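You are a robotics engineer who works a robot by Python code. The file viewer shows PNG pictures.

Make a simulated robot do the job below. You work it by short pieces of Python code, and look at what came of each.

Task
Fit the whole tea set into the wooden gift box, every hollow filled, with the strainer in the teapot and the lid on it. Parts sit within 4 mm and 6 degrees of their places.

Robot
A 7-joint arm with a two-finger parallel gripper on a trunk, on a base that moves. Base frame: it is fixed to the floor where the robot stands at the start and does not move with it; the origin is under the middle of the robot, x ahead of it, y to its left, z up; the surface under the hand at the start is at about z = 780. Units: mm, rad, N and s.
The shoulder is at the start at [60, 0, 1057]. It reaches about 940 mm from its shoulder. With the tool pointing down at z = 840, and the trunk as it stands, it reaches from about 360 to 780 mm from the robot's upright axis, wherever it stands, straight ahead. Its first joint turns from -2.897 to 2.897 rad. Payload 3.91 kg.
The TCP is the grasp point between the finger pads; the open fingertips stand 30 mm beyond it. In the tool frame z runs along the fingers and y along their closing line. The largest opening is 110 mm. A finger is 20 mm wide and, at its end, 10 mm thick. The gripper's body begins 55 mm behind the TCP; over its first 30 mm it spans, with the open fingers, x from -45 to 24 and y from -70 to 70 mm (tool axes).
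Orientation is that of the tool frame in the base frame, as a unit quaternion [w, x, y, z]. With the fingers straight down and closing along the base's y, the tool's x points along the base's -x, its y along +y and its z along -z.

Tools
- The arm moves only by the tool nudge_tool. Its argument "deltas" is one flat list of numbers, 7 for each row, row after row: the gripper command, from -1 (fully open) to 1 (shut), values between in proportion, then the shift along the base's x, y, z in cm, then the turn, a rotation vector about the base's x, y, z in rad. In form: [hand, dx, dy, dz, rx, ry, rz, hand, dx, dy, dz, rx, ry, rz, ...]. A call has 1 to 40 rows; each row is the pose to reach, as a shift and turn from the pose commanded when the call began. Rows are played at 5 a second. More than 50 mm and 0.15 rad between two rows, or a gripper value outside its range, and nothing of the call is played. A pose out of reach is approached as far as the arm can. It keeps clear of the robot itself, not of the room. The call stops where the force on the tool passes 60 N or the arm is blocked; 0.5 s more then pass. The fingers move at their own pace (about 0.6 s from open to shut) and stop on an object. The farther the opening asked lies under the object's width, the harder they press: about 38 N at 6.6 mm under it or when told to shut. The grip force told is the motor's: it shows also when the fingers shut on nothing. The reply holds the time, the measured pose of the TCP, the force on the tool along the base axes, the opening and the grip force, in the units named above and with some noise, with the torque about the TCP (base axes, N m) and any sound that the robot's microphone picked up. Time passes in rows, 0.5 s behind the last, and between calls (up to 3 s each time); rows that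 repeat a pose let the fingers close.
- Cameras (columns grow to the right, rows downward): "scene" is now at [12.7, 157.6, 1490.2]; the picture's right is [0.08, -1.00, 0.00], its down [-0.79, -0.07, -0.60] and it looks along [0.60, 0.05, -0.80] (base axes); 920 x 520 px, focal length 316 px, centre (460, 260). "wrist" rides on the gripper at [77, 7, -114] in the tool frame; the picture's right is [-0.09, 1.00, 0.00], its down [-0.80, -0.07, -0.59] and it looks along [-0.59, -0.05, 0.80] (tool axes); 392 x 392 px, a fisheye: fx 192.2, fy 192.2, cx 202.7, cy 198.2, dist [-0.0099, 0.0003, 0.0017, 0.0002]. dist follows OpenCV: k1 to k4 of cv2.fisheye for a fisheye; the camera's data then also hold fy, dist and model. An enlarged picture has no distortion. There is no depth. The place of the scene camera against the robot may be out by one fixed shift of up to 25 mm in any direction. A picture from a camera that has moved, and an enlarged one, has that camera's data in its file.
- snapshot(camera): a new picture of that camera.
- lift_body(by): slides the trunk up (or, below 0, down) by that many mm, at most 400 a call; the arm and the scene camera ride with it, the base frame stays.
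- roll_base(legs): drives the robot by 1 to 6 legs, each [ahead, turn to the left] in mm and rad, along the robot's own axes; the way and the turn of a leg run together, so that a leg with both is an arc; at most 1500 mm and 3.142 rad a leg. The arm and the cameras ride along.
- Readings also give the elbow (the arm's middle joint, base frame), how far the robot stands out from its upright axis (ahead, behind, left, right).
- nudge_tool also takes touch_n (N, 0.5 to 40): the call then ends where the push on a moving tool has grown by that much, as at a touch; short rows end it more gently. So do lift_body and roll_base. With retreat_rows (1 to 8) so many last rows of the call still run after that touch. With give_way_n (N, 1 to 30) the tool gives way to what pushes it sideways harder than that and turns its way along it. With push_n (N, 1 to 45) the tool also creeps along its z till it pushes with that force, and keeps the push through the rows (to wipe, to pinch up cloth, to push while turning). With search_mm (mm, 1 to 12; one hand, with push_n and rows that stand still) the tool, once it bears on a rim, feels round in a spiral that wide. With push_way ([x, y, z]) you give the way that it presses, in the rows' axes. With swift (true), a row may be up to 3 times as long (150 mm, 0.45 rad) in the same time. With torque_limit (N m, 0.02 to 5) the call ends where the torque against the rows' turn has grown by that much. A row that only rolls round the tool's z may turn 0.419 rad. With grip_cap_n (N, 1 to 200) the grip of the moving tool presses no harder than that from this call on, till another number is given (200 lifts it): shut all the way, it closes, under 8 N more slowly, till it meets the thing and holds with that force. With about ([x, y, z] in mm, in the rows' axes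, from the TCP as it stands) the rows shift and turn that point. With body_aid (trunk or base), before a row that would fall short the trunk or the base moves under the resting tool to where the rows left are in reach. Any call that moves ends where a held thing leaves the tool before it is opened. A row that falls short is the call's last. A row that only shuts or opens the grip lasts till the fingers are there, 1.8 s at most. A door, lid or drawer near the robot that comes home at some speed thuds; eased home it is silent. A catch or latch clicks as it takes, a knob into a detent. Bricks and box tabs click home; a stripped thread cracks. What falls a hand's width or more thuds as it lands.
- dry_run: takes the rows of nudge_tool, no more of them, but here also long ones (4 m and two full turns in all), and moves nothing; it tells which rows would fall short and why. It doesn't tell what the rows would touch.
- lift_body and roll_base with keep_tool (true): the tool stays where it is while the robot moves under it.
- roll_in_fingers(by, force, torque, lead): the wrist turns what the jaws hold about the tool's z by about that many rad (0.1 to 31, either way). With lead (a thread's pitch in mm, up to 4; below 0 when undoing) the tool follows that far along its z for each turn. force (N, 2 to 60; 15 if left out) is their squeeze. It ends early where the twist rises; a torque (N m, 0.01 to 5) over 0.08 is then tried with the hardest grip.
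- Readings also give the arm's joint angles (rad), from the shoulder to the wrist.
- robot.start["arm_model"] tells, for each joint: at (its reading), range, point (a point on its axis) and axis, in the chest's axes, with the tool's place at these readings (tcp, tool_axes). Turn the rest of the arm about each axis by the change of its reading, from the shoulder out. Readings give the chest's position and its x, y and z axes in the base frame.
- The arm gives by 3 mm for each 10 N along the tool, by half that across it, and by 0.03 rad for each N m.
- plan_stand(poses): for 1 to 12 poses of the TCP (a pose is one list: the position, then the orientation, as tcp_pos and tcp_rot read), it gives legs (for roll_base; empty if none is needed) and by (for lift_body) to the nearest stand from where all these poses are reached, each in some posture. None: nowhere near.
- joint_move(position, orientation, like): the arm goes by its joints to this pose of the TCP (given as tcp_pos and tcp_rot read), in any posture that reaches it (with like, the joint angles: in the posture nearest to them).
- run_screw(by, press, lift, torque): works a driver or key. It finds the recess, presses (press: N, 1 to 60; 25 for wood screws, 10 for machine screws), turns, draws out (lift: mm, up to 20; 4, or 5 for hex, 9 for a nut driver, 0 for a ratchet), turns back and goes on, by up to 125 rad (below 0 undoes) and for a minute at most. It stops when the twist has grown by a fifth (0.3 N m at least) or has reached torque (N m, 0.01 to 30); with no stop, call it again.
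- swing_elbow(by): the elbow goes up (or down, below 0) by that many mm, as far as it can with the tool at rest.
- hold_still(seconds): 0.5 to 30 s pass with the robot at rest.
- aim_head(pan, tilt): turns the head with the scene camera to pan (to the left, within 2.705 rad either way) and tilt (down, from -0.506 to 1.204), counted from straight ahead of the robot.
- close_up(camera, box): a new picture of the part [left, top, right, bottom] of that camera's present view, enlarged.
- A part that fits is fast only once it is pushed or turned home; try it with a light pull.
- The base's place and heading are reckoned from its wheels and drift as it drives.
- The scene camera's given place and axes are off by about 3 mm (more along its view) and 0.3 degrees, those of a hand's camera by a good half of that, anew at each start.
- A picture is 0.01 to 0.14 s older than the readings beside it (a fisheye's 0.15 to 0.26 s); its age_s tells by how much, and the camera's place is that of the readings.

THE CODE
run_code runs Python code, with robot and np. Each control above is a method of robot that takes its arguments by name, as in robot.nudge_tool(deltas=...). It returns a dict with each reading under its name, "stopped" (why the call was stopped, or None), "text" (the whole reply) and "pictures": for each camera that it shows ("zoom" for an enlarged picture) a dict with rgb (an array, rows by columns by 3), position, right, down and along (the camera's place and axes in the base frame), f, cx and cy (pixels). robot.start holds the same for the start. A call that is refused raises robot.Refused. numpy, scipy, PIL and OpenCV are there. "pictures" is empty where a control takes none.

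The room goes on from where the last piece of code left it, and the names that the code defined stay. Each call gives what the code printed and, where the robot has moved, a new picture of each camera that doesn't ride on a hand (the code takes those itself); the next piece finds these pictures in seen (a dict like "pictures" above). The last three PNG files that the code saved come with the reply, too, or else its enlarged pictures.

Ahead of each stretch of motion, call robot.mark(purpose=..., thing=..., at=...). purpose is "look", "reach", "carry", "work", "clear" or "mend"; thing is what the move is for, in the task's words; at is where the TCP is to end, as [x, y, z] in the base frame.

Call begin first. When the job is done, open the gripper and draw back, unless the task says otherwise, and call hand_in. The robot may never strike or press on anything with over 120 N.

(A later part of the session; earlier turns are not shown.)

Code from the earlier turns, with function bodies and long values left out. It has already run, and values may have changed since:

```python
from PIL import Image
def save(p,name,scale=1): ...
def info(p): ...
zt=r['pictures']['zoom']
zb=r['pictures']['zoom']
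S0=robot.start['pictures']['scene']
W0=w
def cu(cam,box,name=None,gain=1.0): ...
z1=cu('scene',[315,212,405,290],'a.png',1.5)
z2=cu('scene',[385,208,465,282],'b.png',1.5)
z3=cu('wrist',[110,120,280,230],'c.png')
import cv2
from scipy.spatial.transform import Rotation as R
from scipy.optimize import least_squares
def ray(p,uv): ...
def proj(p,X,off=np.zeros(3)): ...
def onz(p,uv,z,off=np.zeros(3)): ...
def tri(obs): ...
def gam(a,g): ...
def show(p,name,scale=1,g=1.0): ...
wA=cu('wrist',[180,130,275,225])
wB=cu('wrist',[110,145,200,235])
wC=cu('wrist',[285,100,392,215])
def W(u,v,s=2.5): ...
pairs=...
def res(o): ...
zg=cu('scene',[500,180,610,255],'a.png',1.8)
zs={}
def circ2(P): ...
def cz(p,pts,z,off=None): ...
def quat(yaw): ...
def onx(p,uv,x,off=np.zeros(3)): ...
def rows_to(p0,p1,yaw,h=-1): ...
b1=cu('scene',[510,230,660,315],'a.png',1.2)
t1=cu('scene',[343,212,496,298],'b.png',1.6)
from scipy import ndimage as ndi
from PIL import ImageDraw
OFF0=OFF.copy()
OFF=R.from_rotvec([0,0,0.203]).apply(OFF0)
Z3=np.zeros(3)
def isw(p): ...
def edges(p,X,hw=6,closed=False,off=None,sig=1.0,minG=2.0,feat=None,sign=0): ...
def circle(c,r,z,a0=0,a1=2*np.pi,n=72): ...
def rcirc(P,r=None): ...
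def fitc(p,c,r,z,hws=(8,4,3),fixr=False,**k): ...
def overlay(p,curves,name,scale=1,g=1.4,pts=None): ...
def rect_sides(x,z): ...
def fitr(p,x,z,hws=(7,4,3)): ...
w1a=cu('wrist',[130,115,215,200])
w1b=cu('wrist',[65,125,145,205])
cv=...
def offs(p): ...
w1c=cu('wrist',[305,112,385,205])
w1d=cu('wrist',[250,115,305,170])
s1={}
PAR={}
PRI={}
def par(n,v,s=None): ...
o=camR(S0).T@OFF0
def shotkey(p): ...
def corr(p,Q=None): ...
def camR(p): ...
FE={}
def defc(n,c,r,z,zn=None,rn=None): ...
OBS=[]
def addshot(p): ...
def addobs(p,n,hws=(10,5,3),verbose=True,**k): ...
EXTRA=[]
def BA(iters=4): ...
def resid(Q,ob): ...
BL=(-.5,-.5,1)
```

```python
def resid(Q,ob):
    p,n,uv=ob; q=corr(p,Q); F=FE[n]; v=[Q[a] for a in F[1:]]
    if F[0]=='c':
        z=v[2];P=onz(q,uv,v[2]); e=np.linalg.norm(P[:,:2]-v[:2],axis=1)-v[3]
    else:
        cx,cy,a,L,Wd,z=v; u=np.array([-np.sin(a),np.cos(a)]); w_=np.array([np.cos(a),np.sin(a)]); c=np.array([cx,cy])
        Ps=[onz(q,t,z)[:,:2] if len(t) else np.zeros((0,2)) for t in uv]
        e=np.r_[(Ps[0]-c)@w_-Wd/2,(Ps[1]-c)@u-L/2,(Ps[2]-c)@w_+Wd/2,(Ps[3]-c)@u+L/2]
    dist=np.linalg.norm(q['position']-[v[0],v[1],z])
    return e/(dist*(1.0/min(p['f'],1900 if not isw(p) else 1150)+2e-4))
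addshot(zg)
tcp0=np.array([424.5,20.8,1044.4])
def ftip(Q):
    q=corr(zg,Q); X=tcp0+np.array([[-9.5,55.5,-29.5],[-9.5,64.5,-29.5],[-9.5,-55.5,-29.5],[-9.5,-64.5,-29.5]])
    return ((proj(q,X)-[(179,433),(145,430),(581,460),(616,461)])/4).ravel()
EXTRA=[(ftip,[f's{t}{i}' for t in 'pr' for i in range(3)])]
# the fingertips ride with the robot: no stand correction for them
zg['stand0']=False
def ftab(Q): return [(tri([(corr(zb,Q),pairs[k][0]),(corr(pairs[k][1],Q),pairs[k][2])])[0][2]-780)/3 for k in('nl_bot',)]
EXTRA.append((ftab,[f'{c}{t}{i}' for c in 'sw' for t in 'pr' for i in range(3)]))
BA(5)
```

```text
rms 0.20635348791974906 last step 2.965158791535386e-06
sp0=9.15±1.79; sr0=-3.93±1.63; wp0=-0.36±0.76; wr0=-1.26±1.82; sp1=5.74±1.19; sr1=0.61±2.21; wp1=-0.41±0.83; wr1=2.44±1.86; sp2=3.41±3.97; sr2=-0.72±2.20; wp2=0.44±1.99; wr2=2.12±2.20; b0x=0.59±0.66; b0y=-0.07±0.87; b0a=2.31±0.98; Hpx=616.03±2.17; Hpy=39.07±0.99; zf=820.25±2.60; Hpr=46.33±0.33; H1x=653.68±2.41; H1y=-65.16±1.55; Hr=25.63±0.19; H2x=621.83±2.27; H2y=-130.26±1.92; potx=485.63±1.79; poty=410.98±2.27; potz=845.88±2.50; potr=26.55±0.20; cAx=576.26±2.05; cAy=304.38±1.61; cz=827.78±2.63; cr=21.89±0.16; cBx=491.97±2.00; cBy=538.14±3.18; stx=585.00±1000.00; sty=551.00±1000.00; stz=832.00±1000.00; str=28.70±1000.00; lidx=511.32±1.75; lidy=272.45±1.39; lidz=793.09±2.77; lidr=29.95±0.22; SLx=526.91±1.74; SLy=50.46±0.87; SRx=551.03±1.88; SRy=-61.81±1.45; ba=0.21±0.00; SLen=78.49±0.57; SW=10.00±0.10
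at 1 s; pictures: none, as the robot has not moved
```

```python
def bluemask(p,th=14):
    im=np.sqrt(np.asarray(p['rgb'],float)/255)*255; f_=ndi.gaussian_filter(im@np.array(BL),0.6); return f_
c=np.array([PAR['potx'],PAR['poty']])
prof={}
for nm,p in (('wC',wC),('w1c',w1c),('s0',zs['pot']),('s1',s1['pot'])):
    q=corr(p); f_=bluemask(p); m=ndi.binary_fill_holes(f_>24)
    out=[]
    for z in range(784,850,4):
        best=0
        for r_ in np.arange(20,50,0.25):
            uv=proj(q,circle(c,r_,z,n=180)); ok=ndi.map_coordinates(m.astype(float),[uv[:,1]-.5,uv[:,0]-.5],order=1)>0.5
            if ok.mean()>0.97: best=r_
        out.append(best)
    print(nm,out)
print(list(range(784,850,4)))
X,e=tri([(corr(zs['pot']),(230,60)),(corr(s1['pot']),(269,50)),(corr(w1c),W(416,634)),(corr(wC),W(654,592))]); print('spout',X,e,np.arctan2(X[1]-c[1],X[0]-c[0]),np.linalg.norm(X[:2]-c))
a=np.arctan2(X[1]-c[1],X[0]-c[0]); u=np.array([np.cos(a),np.sin(a),0]); n=np.array([-u[1],u[0],0])
def onplane(p,uv,P0,n):
    d=ray(p,uv);o=np.array(p['position']); return o+d*(((P0-o)@n)/(d@n))[:,None]
C0=np.r_[c,0]
for nm,p,pts in [('w1c',w1c,[W(*t) for t in[(236,450),(205,418),(170,392),(140,382),(130,390),(155,415)]]),('s0',zs['pot'],[(578,270),(620,287),(665,312),(695,350),(700,385),(665,378),(625,360)])]:
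    Pp=onplane(corr(p),pts,C0,n); print(nm,np.c_[(Pp-C0)@u,Pp[:,2]].round(1).tolist())
cv=[circle(c,26.5,846),circle(c,33,841),circle(c,44.5,804),C0+np.linspace(-80,75,60)[:,None]*u+[0,0,830]]
overlay(corr(s1['pot']),cv,'a.png',1,1.8); overlay(corr(w1c),cv,'b.png',3)
```

```text
wC [np.float64(28.25), np.float64(32.0), np.float64(35.75), np.float64(39.5), np.float64(41.5), np.float64(43.0), np.float64(44.25), np.float64(44.75), np.float64(44.25), np.float64(42.75), np.float64(41.0), np.float64(38.75), np.float64(37.0), np.float64(34.75), np.float64(32.5), np.float64(30.5), np.float64(26.25)]
w1c [np.float64(31.0), np.float64(33.75), np.float64(36.5), np.float64(38.5), np.float64(40.75), np.float64(42.75), np.float64(44.25), np.float64(44.5), np.float64(44.0), np.float64(42.5), np.float64(40.75), np.float64(39.0), np.float64(37.0), np.float64(35.25), np.float64(33.0), np.float64(30.5), np.float64(27.25)]
s0 [np.float64(33.0), np.float64(35.75), np.float64(38.75), np.float64(41.25), np.float64(42.75), np.float64(43.5), np.float64(44.25), np.float64(44.75), np.float64(44.0), np.float64(42.5), np.float64(40.75), np.float64(38.75), np.float64(37.25), np.float64(35.5), np.float64(33.5), np.float64(30.5), np.float64(27.0)]
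s1 [np.float64(33.5), np.float64(36.25), np.float64(38.75), np.float64(41.25), np.float64(42.75), np.float64(43.5), np.float64(44.5), np.float64(44.75), np.float64(43.75), np.float64(42.25), np.float64(40.75), np.float64(39.0), np.float64(37.25), np.float64(35.5), np.float64(33.5), np.float64(30.5), np.float64(27.25)]
[784, 788, 792, 796, 800, 804, 808, 812, 816, 820, 824, 828, 832, 836, 840, 844, 848]
spout [517.553 473.558 840.411] [0.1012722024929156, 0.19651166412806453, 0.3510435721199997, 0.5740729808713342] 1.0990299669584807 70.25115685204898
w1c [[-41.9, 836.9], [-59.5, 836.8], [-70.3, 829.1], [-69.3, 812.0], [-58.4, 795.4], [-43.6, 795.6]]
s0 [[-37.4, 832.2], [-50.9, 835.2], [-64.3, 835.2], [-71.1, 824.9], [-69.4, 809.0], [-57.4, 802.6], [-44.5, 800.3]]
at 1 s; pictures: a.png, b.png
```

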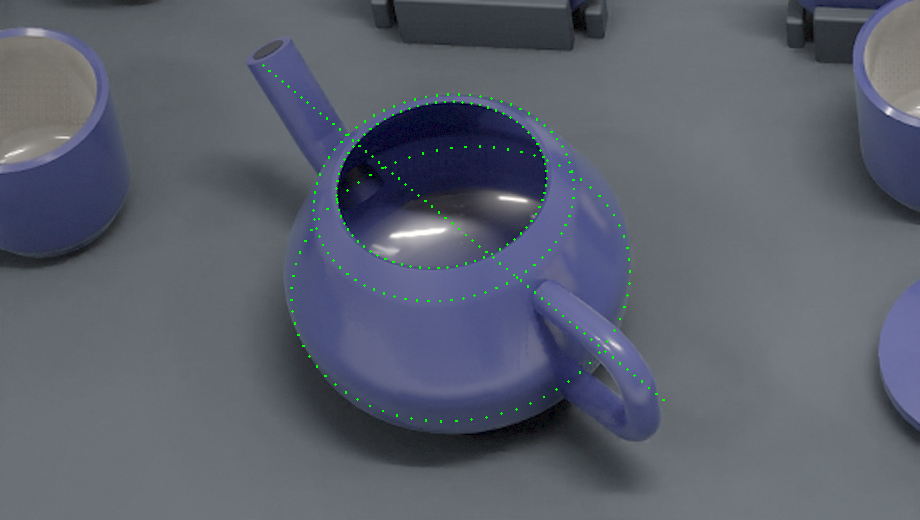

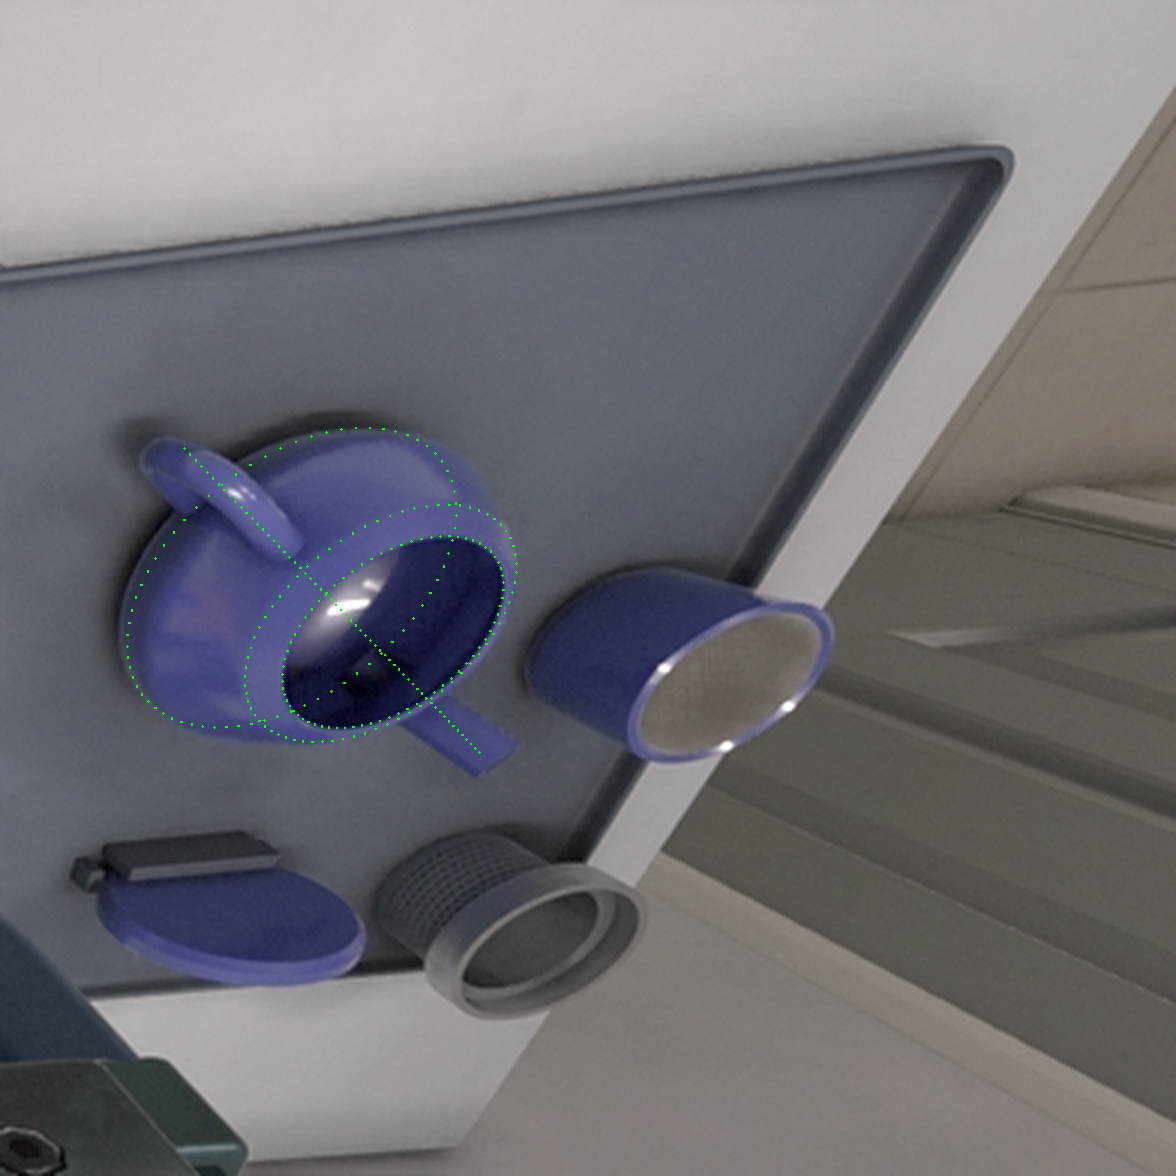

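```python
R0=R.from_matrix(np.diag([-1,1,-1.]))
def Rq(q): return R.from_quat([q[1],q[2],q[3],q[0]])
CMD={'p':np.array([486.2,114.4,1044.3]),'yaw':0.2038,'h':-1.0}
LOG=[]
def hw_(w): return float(np.clip(1-2*w/110,-1,1))
def report(r):
    global LAST
    LAST=r; E=(Rq(r['tcp_rot'])*(R.from_rotvec([0,0,CMD['yaw']])*R0).inv()).as_rotvec()
    LOG.append((dict(CMD),{k:v for k,v in r.items() if k!='pictures'}))
    print('stopped',r['stopped'],'| t',r['clock'],'tcp',r['tcp_pos'],'err',np.round(np.array(r['tcp_pos'])-CMD['p'],1),'rot err mrad',np.round(E*1e3,0),'F',r['contact_force'],'T',r['ft_torque'],'w',r['gripper_width'],'gf',r['gripper_force'],'chest',r['chest position'],'q',r['joint angles'])
    known=('clock','tcp_','contact_force','ft_torque','gripper_','joint angles','elbow','trunk travel','robot x','stands out','chest ','head pan')
    ex=[l for l in r['text'].split('\n') if not l.startswith(known)]
    if ex: print('  extra:',ex)
def play(states,**k):
    # states: rows of (h,x,y,z,yaw), absolute
    d=[]
    for s in states: d+=[float(s[0]),*[float(v) for v in (np.array(s[1:4])-CMD['p'])/10],0.0,0.0,float(s[4]-CMD['yaw'])]
    r=robot.nudge_tool(deltas=d,**k)
    s=states[-1]; CMD['h']=float(s[0]); CMD['yaw']=float(s[4]); CMD['p']=np.array(s[1:4],float)
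    if r['stopped']: print('   planned end',CMD['p']); CMD['p']=np.array(r['tcp_pos'],float)
    report(r); return r
def ss(t): t=np.clip(t,0,1); return t*t*(3-2*t)
def path(pts,yaw=None,h=None,rad=40,vmax=42,wmax=0.135,yr=(0,1),hr=(0,1),acc=12,v0=4):
    # polyline with rounded corners, eased at both ends
    P=[CMD['p']]+[np.array(p,float) for p in pts]; D=[P[0]]
    for i in range(1,len(P)-1):
        a,b,c=P[i-1:i+2]; la=np.linalg.norm(a-b); lc=np.linalg.norm(c-b)
        rr=rad[i-1] if np.ndim(rad) else rad
        A=b+(a-b)/la*min(rr,la*(1 if i==1 else .5)); C=b+(c-b)/lc*min(rr,lc*(1 if i==len(P)-2 else .5))
        D+=list(np.linspace(D[-1],A,60)[1:]); t=np.linspace(0,1,60)[1:,None]; D+=list((1-t)**2*A+2*t*(1-t)*b+t*t*C)
    D+=list(np.linspace(D[-1],P[-1],100)[1:]); D=np.array(D)
    L=np.r_[0,np.cumsum(np.linalg.norm(np.diff(D,axis=0),axis=1)+1e-9)]; s=np.linspace(0,1,800)
    D=np.stack([np.interp(s*L[-1],L,D[:,i]) for i in range(3)],1)
    yaw=CMD['yaw'] if yaw is None else yaw; h=CMD['h'] if h is None else h
    ty=np.clip((s-yr[0])/(yr[1]-yr[0]),0,1); ty=0.5*ty+0.5*ss(ty)
    Y=CMD['yaw']+(yaw-CMD['yaw'])*ty; H=CMD['h']+(h-CMD['h'])*np.clip((s-hr[0])/(hr[1]-hr[0]),0,1)
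    cost=np.r_[0,np.cumsum(np.maximum(np.linalg.norm(np.diff(D,axis=0),axis=1),abs(np.diff(Y))*vmax/wmax))]
    n=1
    while True:
        i=np.arange(n); v=np.minimum(vmax,v0+acc*np.minimum(i,n-1-i))
        if v.sum()>=cost[-1]: break
        n+=1
    cs=np.cumsum(v)/v.sum()*cost[-1]
    A=np.c_[H,D,Y]; out=np.stack([np.interp(cs,cost,A[:,j]) for j in range(5)],1)
    return [list(o) for o in out]
def stay(n=1,h=None): return [[CMD['h'] if h is None else h,*CMD['p'],CMD['yaw']]]*n
def mark(purpose,thing,at): robot.mark(purpose=purpose,thing=thing,at=[round(float(v),1) for v in at])
mark('reach','teapot',[485.6,411,843])
st=path([[485.6,411,975],[485.6,411,900]],yaw=1.099,rad=70,yr=(0,.9)); print(np.array(st).round(2))
r=play(st)
W2=robot.snapshot(camera='wrist')['pictures']['wrist']; show(W2,'a.png',2.5,1.3)
```

```text
[[  -1.    486.19  118.09 1043.44    0.21]
 [  -1.    486.16  132.84 1039.99    0.23]
 [  -1.    486.11  158.64 1033.96    0.29]
 [  -1.    486.04  195.51 1025.35    0.39]
 [  -1.    485.96  233.92 1016.37    0.52]
 [  -1.    485.88  270.39 1007.85    0.65]
 [  -1.    485.81  306.74  999.36    0.77]
 [  -1.    485.73  345.    990.4     0.9 ]
 [  -1.    485.66  380.97  974.1     1.01]
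 [  -1.    485.61  403.9   944.54    1.08]
 [  -1.    485.6   410.27  918.91    1.1 ]
 [  -1.    485.6   411.    903.79    1.1 ]
 [  -1.    485.6   411.    900.      1.1 ]]
stopped None | t 4.4 tcp [484.6, 411.2, 899.4] err [-1.   0.2 -0.6] rot err mrad [ 0.  0. -5.] F [0.4, 0.0, 0.3] T [-0.01, 0.03, 0.01] w 110.0 gf 0.1 chest [74.6, 8.1, 1056.6] q [-0.45, 0.665, 0.248, 1.744, -0.222, 0.759, -0.082]
  extra: ["joints allow a turn about the tool's z of: [4.014, -3.491]"]
at 4 s; pictures: scene, a.png
```

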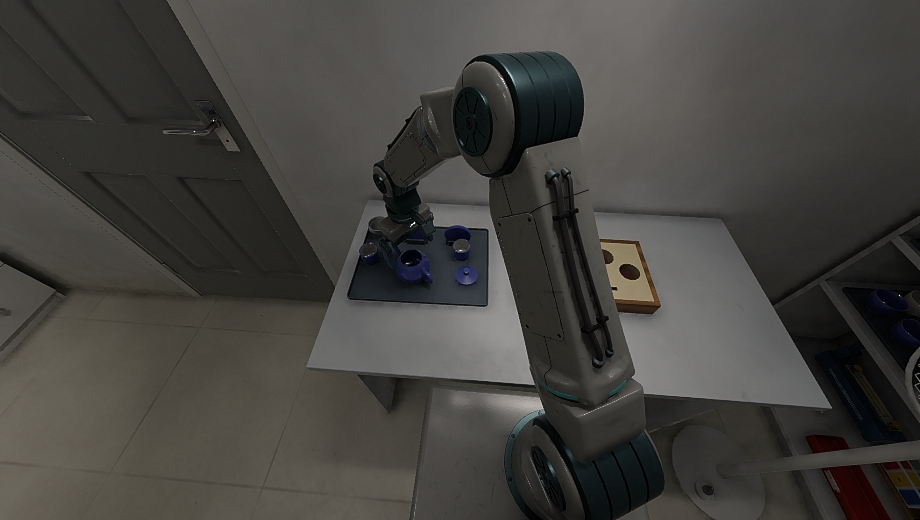

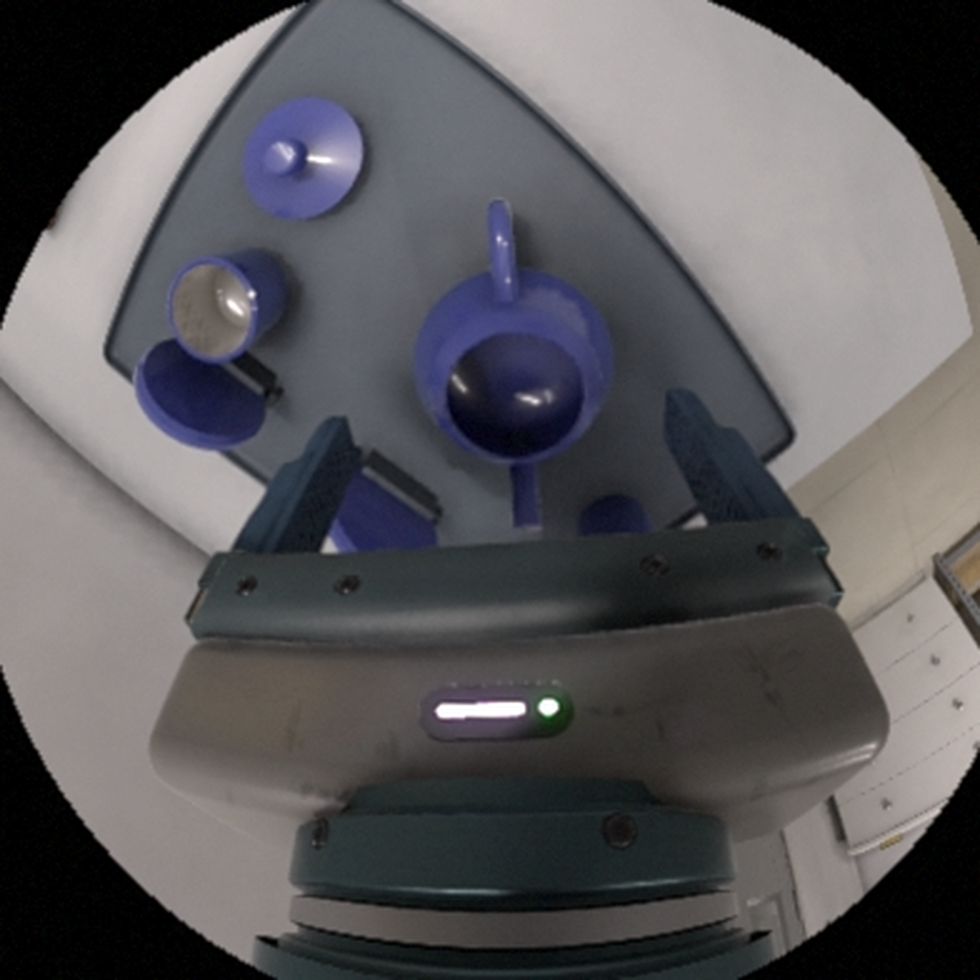

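```python
def around(cam,X,mm,full=None):
    full=robot.snapshot(camera=cam)['pictures'][cam] if full is None else full
    q=corr(full); X=np.array(X,float)
    pts=X+mm*np.array([[1,0,0],[-1,0,0],[0,1,0],[0,-1,0],[.7,.7,0],[-.7,.7,0],[.7,-.7,0],[-.7,-.7,0],[0,0,.5],[0,0,-.5]])
    uv=proj(q,pts); H,Wd=full['rgb'].shape[:2]
    b=[int(max(0,uv[:,0].min())),int(max(0,uv[:,1].min())),int(min(Wd,uv[:,0].max()+1)),int(min(H,uv[:,1].max()+1))]
    return cu(cam,b)
def F3(n): return np.array([PAR[a] for a in (FE[n][1:4] if FE[n][0]=='c' else (FE[n][1],FE[n][2],'zf'))])
w2p=around('wrist',F3('pot'),45,W2); w2l=around('wrist',F3('lid'),42,W2); w2c=around('wrist',F3('cA'),38,W2); w2all=cu('wrist',[135,72,275,220]); w2s=cu('wrist',[48,125,122,188])
addobs(w2p,'pot',hws=(12,6,3),feat=(0,0,1),sign=1); addobs(w2l,'lid',hws=(14,6,3),feat=(0,0,1),sign=-1); addobs(w2c,'cA',hws=(14,6,3),feat=BL,sign=1)
BA()
def cF(n): v=[PAR[a] for a in FE[n][1:]]; return circle(v[:2],v[3],v[2])
overlay(corr(w2p),[cF('pot')],'a.png',2); overlay(corr(w2all),[cF('pot')],'b.png',2.5)
sg=around('scene',[485,411,870],95); show(sg,'c.png',1,1.8)
def toolpts(r,pts): return np.array(r['tcp_pos'])+Rq(r['tcp_rot']).apply(pts)
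overlay(corr(sg),[toolpts(LAST,[[x,y,30] for x in np.linspace(-10,10,5) for y in(55,65,-55,-65)]),cF('pot')],'c.png',1.5,1.8)
```

```text
pot w[444.4, [482.831 413.038  26.417] (0.07, 72)
lid w[444.4, [508.905 274.939  29.954] (0.08, 72)
cA w[444.4, [573.693 307.027  21.94 ] (0.04, 72)
rms 0.21501410268405624 last step 0.006728965727373369
sp0=9.85±1.36; sr0=-3.43±1.52; wp0=-0.87±0.65; wr0=-1.56±1.52; sp1=7.05±1.12; sr1=-2.13±1.95; wp1=-0.68±0.71; wr1=5.03±1.60; sp2=-1.55±1.35; sr2=-4.18±1.71; wp2=-2.23±1.35; wr2=-0.30±1.74; b0x=0.59±0.53; b0y=-1.12±0.68; b0a=2.69±0.96; Hpx=615.31±1.54; Hpy=39.25±0.85; zf=820.87±1.77; Hpr=46.53±0.16; H1x=653.60±1.74; H1y=-65.25±1.08; Hr=25.74±0.09; H2x=621.90±1.72; H2y=-130.76±1.19; potx=482.57±0.97; poty=412.01±0.93; potz=846.71±1.64; potr=26.63±0.10; cAx=574.15±1.20; cAy=305.48±0.83; cz=828.49±1.69; cr=22.01±0.07; cBx=488.42±1.07; cBy=539.76±1.30; stx=585.00±1000.00; sty=551.00±1000.00; stz=832.00±1000.00; str=28.70±1000.00; lidx=509.06±1.06; lidy=273.10±0.70; lidz=793.66±1.78; lidr=30.08±0.10; SLx=525.76±1.27; SLy=50.27±0.73; SRx=550.49±1.45; SRy=-62.35±0.97; ba=0.22±0.00; SLen=78.81±0.28; SW=10.04±0.07
at 4 s; pictures: a.png, b.png, c.png
```

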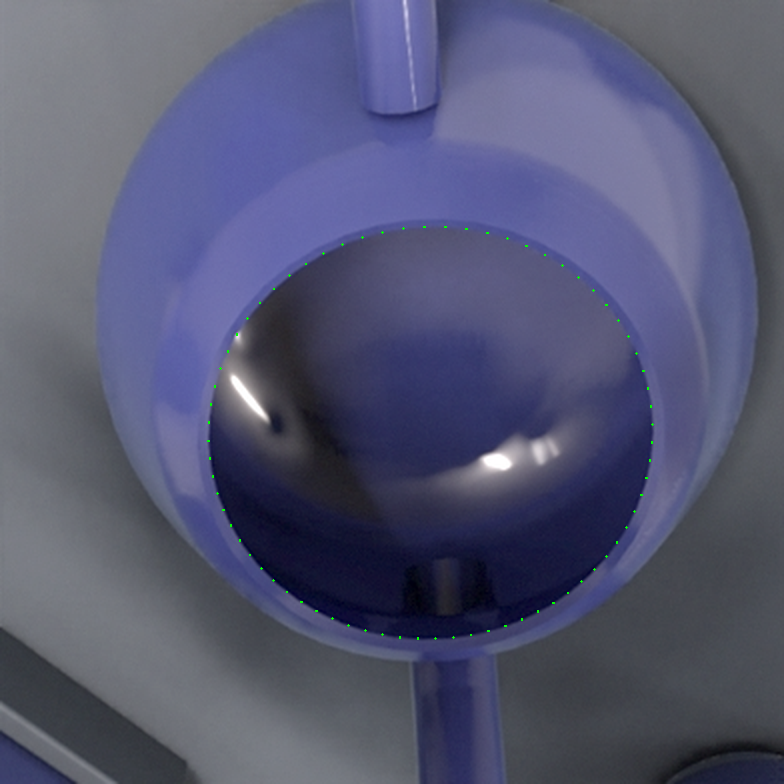

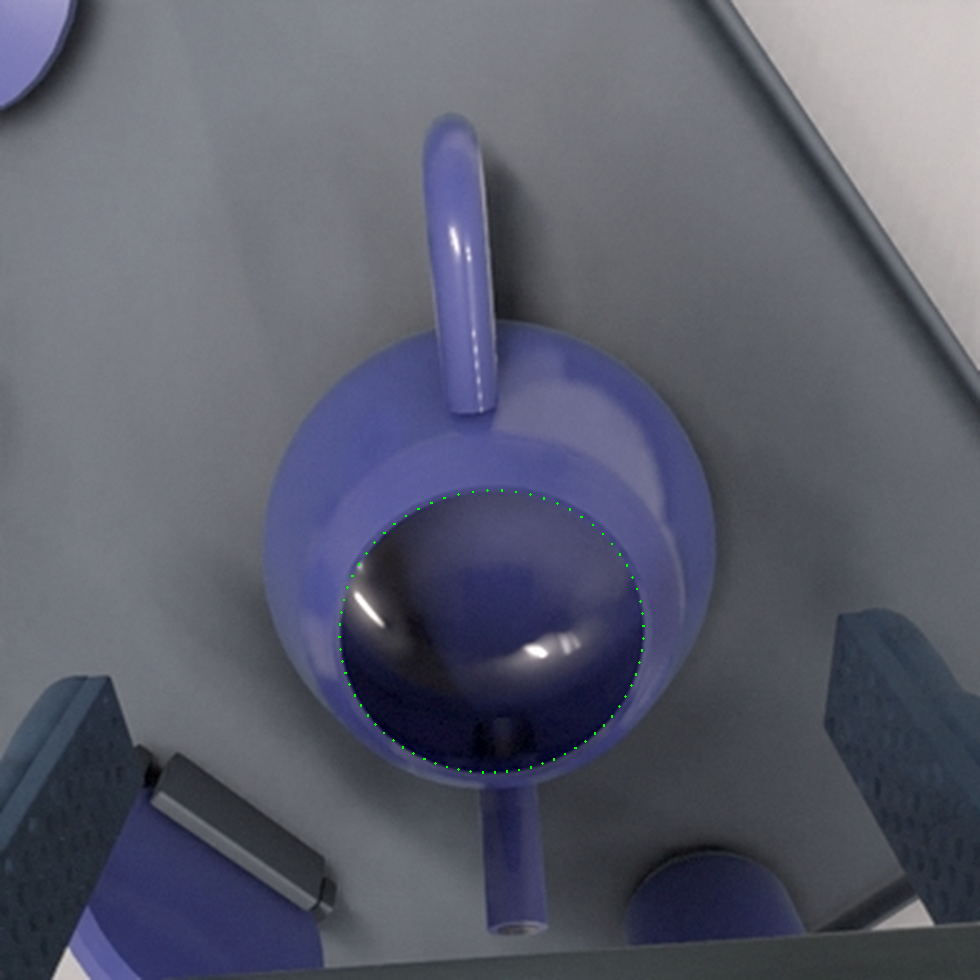

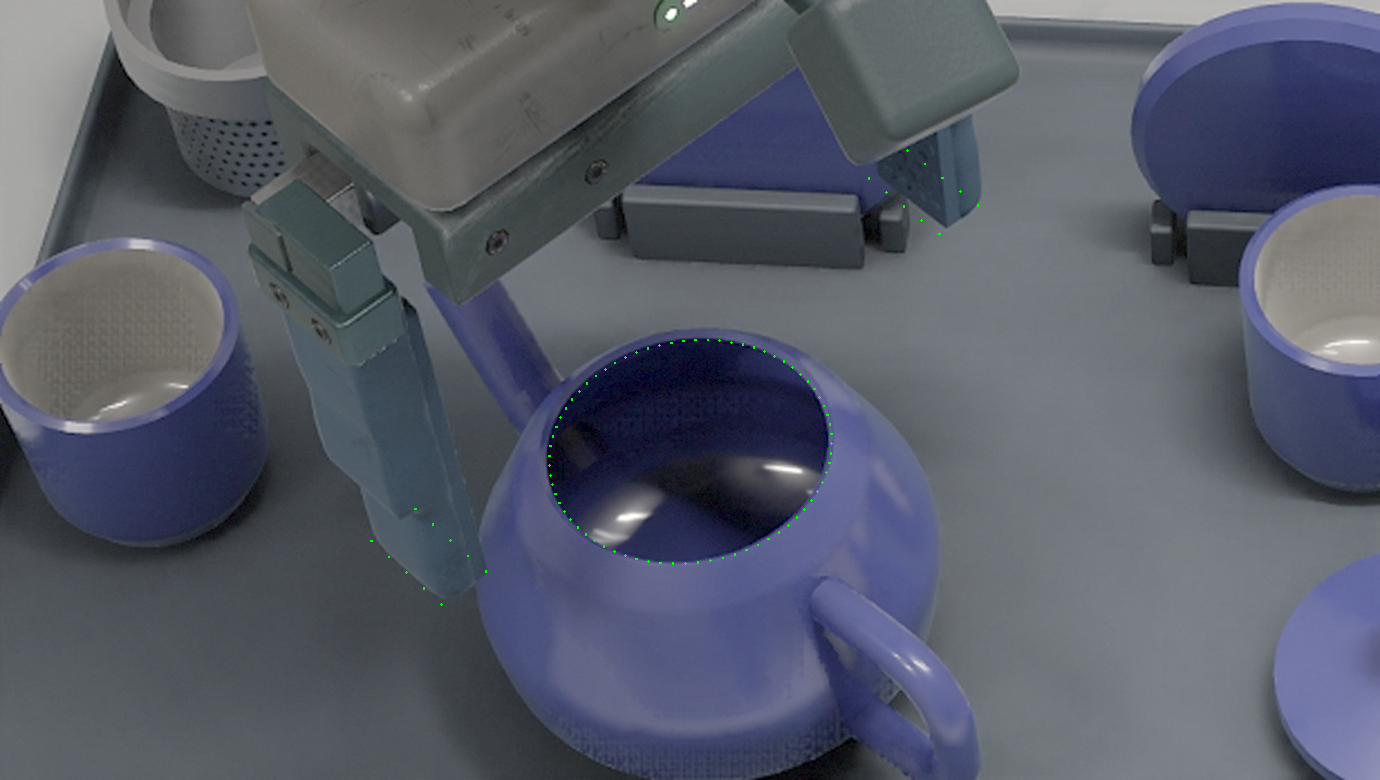

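```python
print('tray',tri([(corr(zs['sauL']),(634,428)),(corr(s1['pot']),(572,49)),(corr(w1c),W(87,704)),(corr(w2all),W(175,755))]))
print('tray',tri([(corr(zs['sauL']),(358,457)),(corr(s1['pot']),(402,42)),(corr(w1c),W(203,693)),(corr(w2all),W(323,857))]))
c=F3('pot')[:2]
X,e=tri([(corr(zs['pot']),(230,60)),(corr(s1['pot']),(269,50)),(corr(w1c),W(416,634)),(corr(w2all),W(517,929))]); print('spout',X,e,np.arctan2(X[1]-c[1],X[0]-c[0]))
Hh=onz(corr(w2all),[W(453,160),W(458,240),W(469,390)],836); print(Hh,np.arctan2(c[1]-Hh[:,1],c[0]-Hh[:,0]), np.linalg.norm(np.diff(onz(corr(w2all),[W(426,240),W(490,238)],835),axis=0)))
Xs=onz(corr(w2all),W(517,929),X[2])[0]; print(np.arctan2(Xs[1]-c[1],Xs[0]-c[0]))
for p,a0,a1 in ((b1,-1.0,0.9),(w1a,-.9,.9),(wA,-.9,.9)):
    q=corr(p); uv,_=edges(q,circle(F3('Hp'),46.5,790,a0,a1,40),6,feat=(1,-1,0))
    f=least_squares(lambda z:np.linalg.norm(onz(q,uv,z[0])[:,:2]-F3('Hp')[:2],axis=1)-PAR['Hpr'],[790.],loss='cauchy',f_scale=.3); print('floor',f.x,np.std(f.fun))
for n in('H1','H2'):
    q=corr(b1); uv,_=edges(q,circle(F3(n),25.7,790,-1.1,.3,30),6,feat=(1,-1,0))
    f=least_squares(lambda z:np.linalg.norm(onz(q,uv,z[0])[:,:2]-F3(n)[:2],axis=1)-PAR['Hr'],[790.],loss='cauchy',f_scale=.3); print(n,'floor',f.x,np.std(f.fun))
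q=corr(w2all); m=ndi.binary_fill_holes(bluemask(w2all)>26); out=[]
for z in range(796,848,2):
    best=0
    for r_ in np.arange(20,50,0.1):
        uv=proj(q,circle(c,r_,z,n=180)); ok=ndi.map_coordinates(m.astype(float),[uv[:,1]-.5,uv[:,0]-.5],order=1)>0.5
        if ok.mean()>0.95: best=r_
    out.append((z,round(float(best),1)))
print(out)
print(onz(corr(b1),[(134,151),(135,176),(468,167),(474,200),(212,155),(209,180),(424,160),(431,202)],PAR['zf'])-F3('Hp'))
```

```text
tray (array([581.92 , 420.282, 783.43 ]), [0.7317232429451805, 0.19273945332389106, 0.36408045219332547, 0.6130376510163956])
tray (array([570.33 , 468.163, 783.209]), [0.31421781921548164, 0.28084051396413484, 0.7137168080250325, 0.4631754783824067])
spout [514.747 475.247 840.937] [0.04139552046698707, 0.06243620112114972, 0.08438172763350887, 0.14638683224143112] 1.1001509779787293
[[450.469 349.165 836.   ]
 [455.207 357.923 836.   ]
 [464.967 376.514 836.   ]] [1.099 1.102 1.11 ] 9.616381349561722
1.101831636854709
floor [790.732] 0.17823285208733444
floor [790.805] 0.1882436227142041
floor [791.053] 0.2078925689400695
H1 floor [790.855] 0.1604161526877875
H2 floor [790.905] 0.13487798961799938
[(796, 42.6), (798, 42.9), (800, 43.3), (802, 43.5), (804, 43.7), (806, 44.1), (808, 44.4), (810, 44.7), (812, 44.9), (814, 44.6), (816, 43.9), (818, 43.3), (820, 42.4), (822, 41.8), (824, 40.9), (826, 40.1), (828, 39.3), (830, 38.5), (832, 37.7), (834, 36.9), (836, 36.0), (838, 34.9), (840, 33.6), (842, 32.4), (844, 31.1), (846, 29.9)]
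[[-10.616  79.635   0.   ]
 [-24.167  77.061   0.   ]
 [ 22.543 -60.697   0.   ]
 [  4.975 -64.194   0.   ]
 [ -2.982  46.692   0.   ]
 [-17.087  46.098   0.   ]
 [ 20.947 -42.116   0.   ]
 [ -1.448 -46.603   0.   ]]
at 4 s; pictures: none, as the robot has not moved
```

```python
mark('reach','teapot',[482.6,412,842.5])
st=path([[483.4,411.9,885],[483.4,411.9,843.0]],yaw=1.103,rad=10,vmax=20,acc=6,v0=3)
r=play(st)
r=play(stay(2,1.0),grip_cap_n=30)
W3=robot.snapshot(camera='wrist')['pictures']['wrist']; show(W3,'a.png',2.5,1.3)
sg=around('scene',[485,411,840],80); overlay(corr(sg),[cF('pot')],'b.png',1.2,1.8)
w3p=cu('wrist',[150,170,275,270]); overlay(corr(w3p),[cF('pot')],'c.png',2)
print(fitc(corr(w3p),F3('pot'),PAR['potr'],PAR['potz'],hws=(10,5,3),feat=(0,0,1),sign=1),F3('pot'))
```

```text
stopped None | t 6.1 tcp [482.2, 412.9, 842.6] err [-1.2  1.  -0.4] rot err mrad [ 1. -2.  3.] F [0.5, 0.3, 0.4] T [-0.01, 0.02, -0.01] w 110.0 gf 0.0 chest [74.7, 8.2, 1056.6] q [-0.476, 0.766, 0.22, 1.754, -0.253, 0.649, -0.061]
  extra: ["joints allow a turn about the tool's z of: [4.014, -3.491]"]
stopped None | t 7.2 tcp [482.0, 412.7, 842.4] err [-1.4  0.8 -0.6] rot err mrad [1. 3. 3.] F [-1.1, 1.8, 1.7] T [0.07, 0.0, 0.03] w 87.8 gf 31.5 chest [74.6, 8.3, 1056.6] q [-0.473, 0.766, 0.222, 1.756, -0.251, 0.648, -0.065]
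  extra: ['mean force: [-0.61, 0.49, 0.21]', "joints allow a turn about the tool's z of: [4.014, -3.491]"]
(array([484.257, 412.699,  26.722]), array([[ 78.099, 155.589],
       [ 83.646, 161.141],
       [ 89.678, 166.262],
       [ 96.01 , 171.14 ],
       [102.888, 175.35 ],
       [110.11 , 179.072],
       [229.38 , 172.527],
       [235.893, 167.768],
       [242.121, 162.766],
       [247.704, 157.153],
       [252.94 , 151.319],
       [257.824, 145.243],
       [261.912, 138.655],
       [265.122, 131.648],
       [269.871, 117.088],
       [271.115, 109.504],
       [271.56 , 101.786],
       [271.177,  93.991],
       [269.7  ,  86.232],
       [267.609,  78.495],
       [264.875,  70.771],
       [260.815,  63.44 ],
       [256.122,  56.265],
       [250.774,  49.256],
       [244.244,  42.987],
       [237.131,  37.031],
       [229.435,  31.412],
       [220.823,  26.83 ],
       [212.61 ,  20.625],
       [202.811,  17.408],
       [192.706,  14.745],
       [182.17 ,  13.894],
       [171.723,  11.656],
       [161.036,  11.766],
       [150.553,  13.978],
       [140.219,  15.777],
       [130.107,  18.146],
       [120.435,  21.538],
       [111.147,  25.434],
       [102.524,  30.24 ],
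       [ 94.268,  35.251],
       [ 86.828,  41.051],
       [ 80.314,  47.53 ],
       [ 68.536,  60.785],
       [ 64.955,  68.57 ],
       [ 61.378,  76.072],
       [ 59.142,  83.89 ],
       [ 57.542,  91.689],
       [ 56.55 ,  99.48 ],
       [ 56.644, 107.248],
       [ 57.553, 114.898],
       [ 59.486, 122.308],
       [ 63.313, 128.992],
       [ 64.832, 136.618],
       [ 68.647, 143.297],
       [ 72.886, 149.784]]), (0.15, 56)) [482.575 412.014 846.714]
at 7 s; pictures: scene, a.png, b.png, c.png
```

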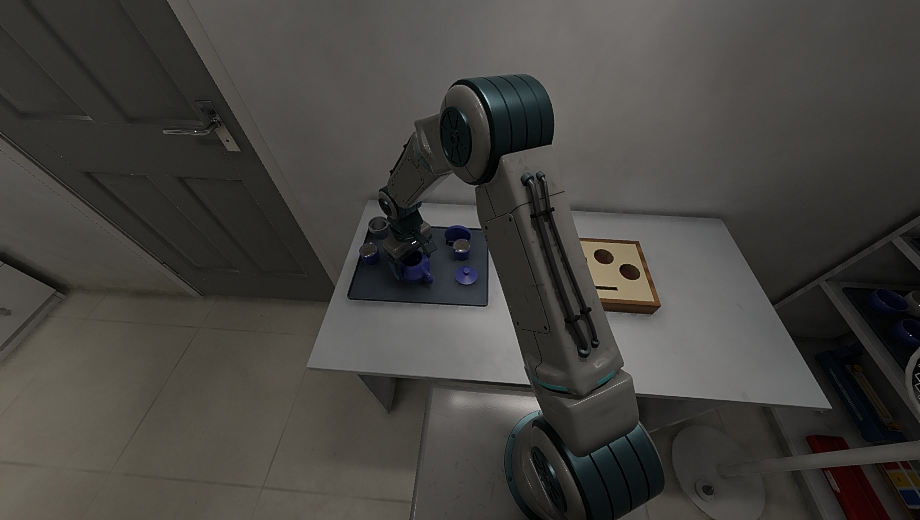

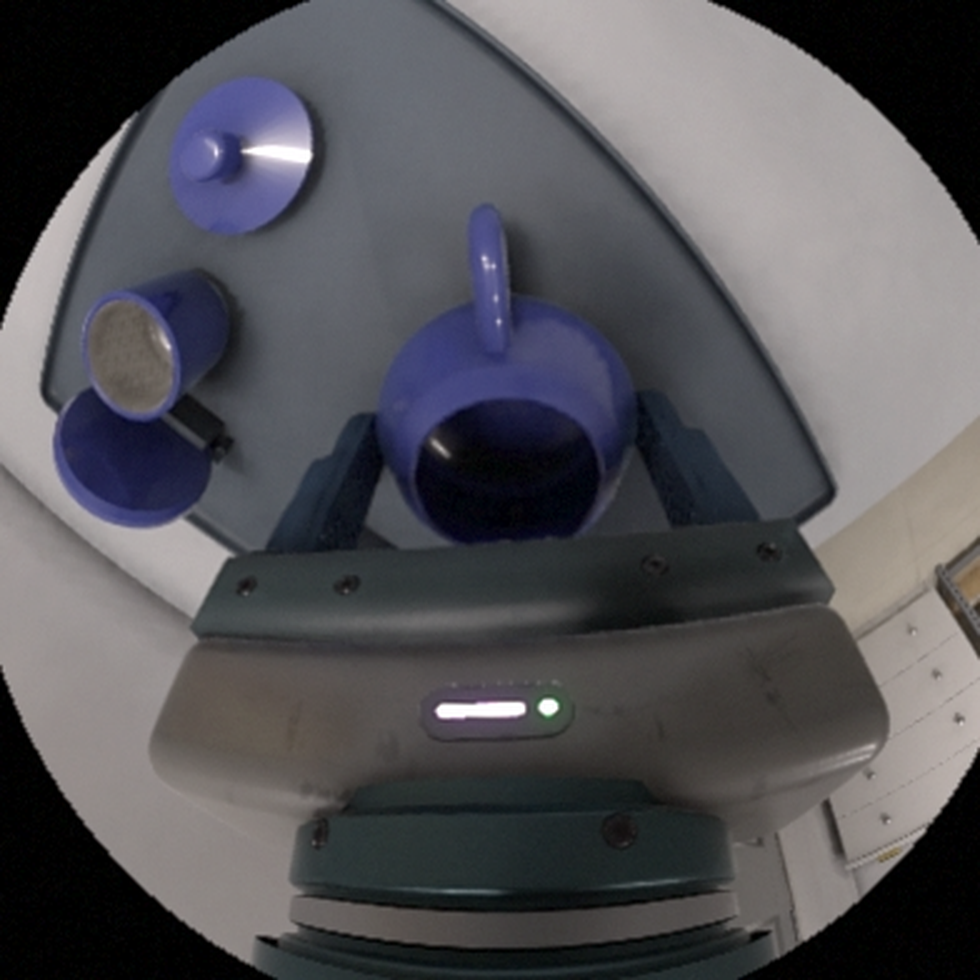

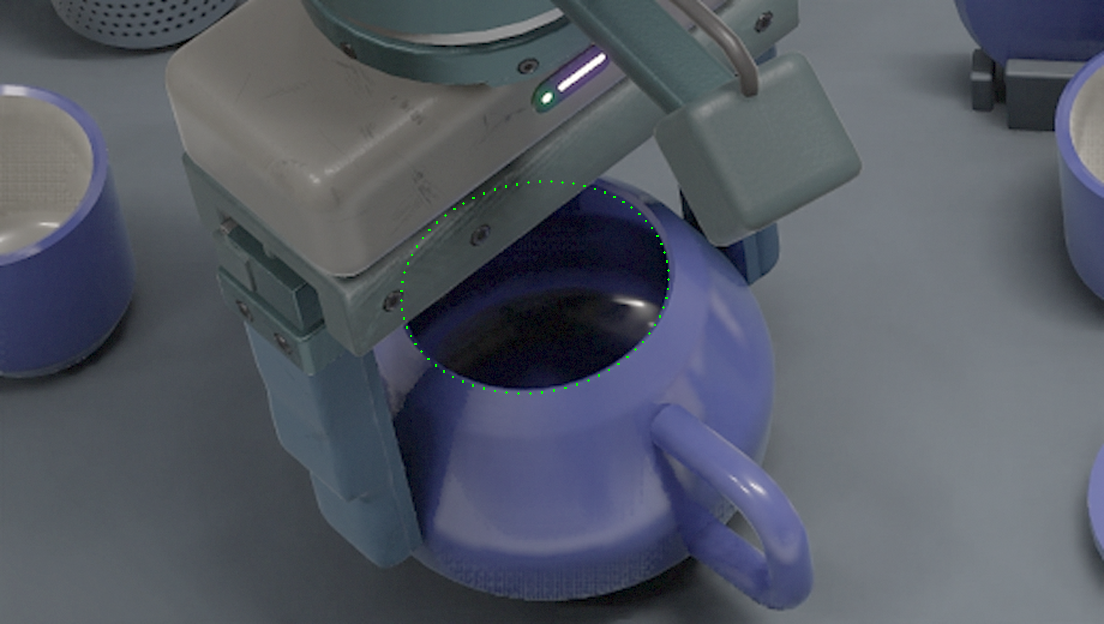

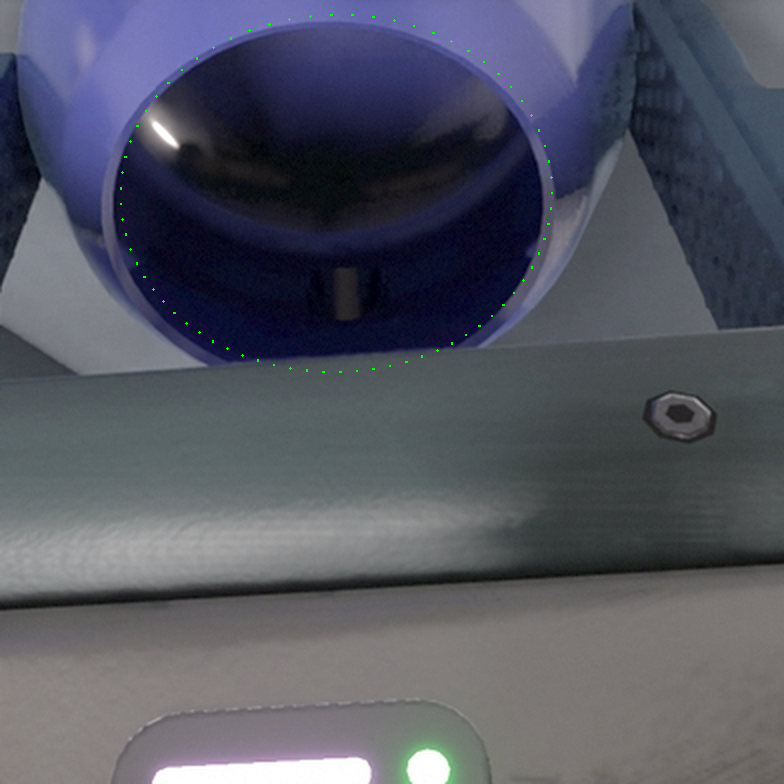

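```python
w3l=around('wrist',F3('lid'),42,W3); w3c=around('wrist',F3('cA'),36,W3); w3s=cu('wrist',[15,145,100,218]); w3all=cu('wrist',[135,75,275,225])
defc('potg',(483.8,412.3),26.6,846.7,'potz','potr')
addobs(w3l,'lid',hws=(14,6,3),feat=(0,0,1),sign=-1); addobs(w3c,'cA',hws=(14,6,3),feat=BL,sign=1)
addobs(w3p,'potg',hws=(8,5,3),feat=(0,0,1),sign=1); addobs(sg,'potg',hws=(6,4,3),feat=(0,0,1),sign=1)
BA()
def intool(p,X,r=None):
    # base-frame point -> frame of the (corrected) wrist camera
    q=corr(p); return (np.array(X)-q['position'])@camR(q)
print(intool(w3p,F3('potg')))
mark('carry','teapot',[615.3,39.3,850.5])
r=play(path([CMD['p']+[0,0,20]],vmax=10,acc=3,v0=2))
w4p=cu('wrist',[150,170,275,270]); w4all=cu('wrist',[135,75,275,225])
Image.fromarray(np.hstack([gam(w3all['rgb'],1.4),gam(w4all['rgb'],1.4)])).resize((1568,784)).save('a.png')
def heldcircle(p,Xc,r_,hws=(10,5,3),**k):
    # horizontal circle of known radius; start from a point in the camera's frame
    q=corr(p); x=np.array(q['position'])+camR(q)@Xc
    for hw in hws:
        uv,_=edges(q,circle(x,r_,x[2],n=120),hw,True,**k)
        f=least_squares(lambda x:np.linalg.norm(onz(q,uv,x[2])[:,:2]-x[:2],axis=1)-r_,x,loss='cauchy',f_scale=.15); x=f.x
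    return x,intool(p,x),int((abs(f.fun)<.4).sum())
Xc=intool(w3p,F3('potg'))
print(heldcircle(w3p,Xc,PAR['potr'],feat=(0,0,1),sign=1)); print(heldcircle(w4p,Xc,PAR['potr'],feat=(0,0,1),sign=1))
```

```text
lid w[444.0, [510.409 273.702  30.29 ] (0.11, 72)
cA w[444.0, [575.923 306.109  22.2  ] (0.08, 72)
potg w[444.0, [484.251 412.698  26.721] (0.16, 56)
potg s[54.4,  [483.64  412.613  26.742] (0.19, 50)
rms 0.23296643646481838 last step 0.004146862361917664
sp0=9.66±1.32; sr0=-3.15±1.46; wp0=-0.68±0.61; wr0=-2.00±1.38; sp1=7.20±1.09; sr1=-1.88±1.91; wp1=-0.82±0.67; wr1=5.17±1.52; sp2=-1.70±1.15; sr2=-3.60±1.64; wp2=-2.56±1.24; wr2=0.79±1.67; b0x=0.60±0.51; b0y=-1.02±0.65; b0a=2.79±0.95; Hpx=615.13±1.35; Hpy=39.55±0.78; zf=821.25±1.56; Hpr=46.53±0.14; H1x=653.34±1.53; H1y=-64.92±0.97; Hr=25.73±0.08; H2x=621.58±1.52; H2y=-130.37±1.03; potx=482.65±0.84; poty=412.32±0.79; potz=847.11±1.42; potr=26.64±0.08; cAx=574.09±1.03; cAy=305.74±0.75; cz=829.01±1.47; cr=22.01±0.06; cBx=488.53±0.96; cBy=540.04±1.10; stx=585.00±1000.00; sty=551.00±1000.00; stz=832.00±1000.00; str=28.70±1000.00; lidx=509.07±0.92; lidy=273.43±0.64; lidz=794.04±1.54; lidr=30.09±0.08; SLx=525.58±1.13; SLy=50.62±0.66; SRx=550.23±1.29; SRy=-61.96±0.84; ba=0.22±0.00; SLen=78.77±0.24; SW=10.04±0.07; potgx=483.30±0.85; potgy=411.94±0.82
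[  0.452  -3.17  136.805]
stopped None | t 8.6 tcp [483.2, 412.6, 861.9] err [-0.2  0.7 -1.1] rot err mrad [1. 3. 4.] F [-0.3, 0.5, -1.2] T [0.02, -0.01, -0.02] w 87.8 gf 30.6 chest [74.8, 8.3, 1056.6] q [-0.466, 0.731, 0.232, 1.752, -0.241, 0.688, -0.073]
  extra: ["joints allow a turn about the tool's z of: [4.014, -3.491]"]
(array([483.402, 412.05 , 847.021]), array([  0.422,  -3.107, 136.965]), 85)
(array([483.414, 412.862, 866.621]), array([  0.411,  -3.179, 137.181]), 74)
at 9 s; pictures: scene, a.png
```

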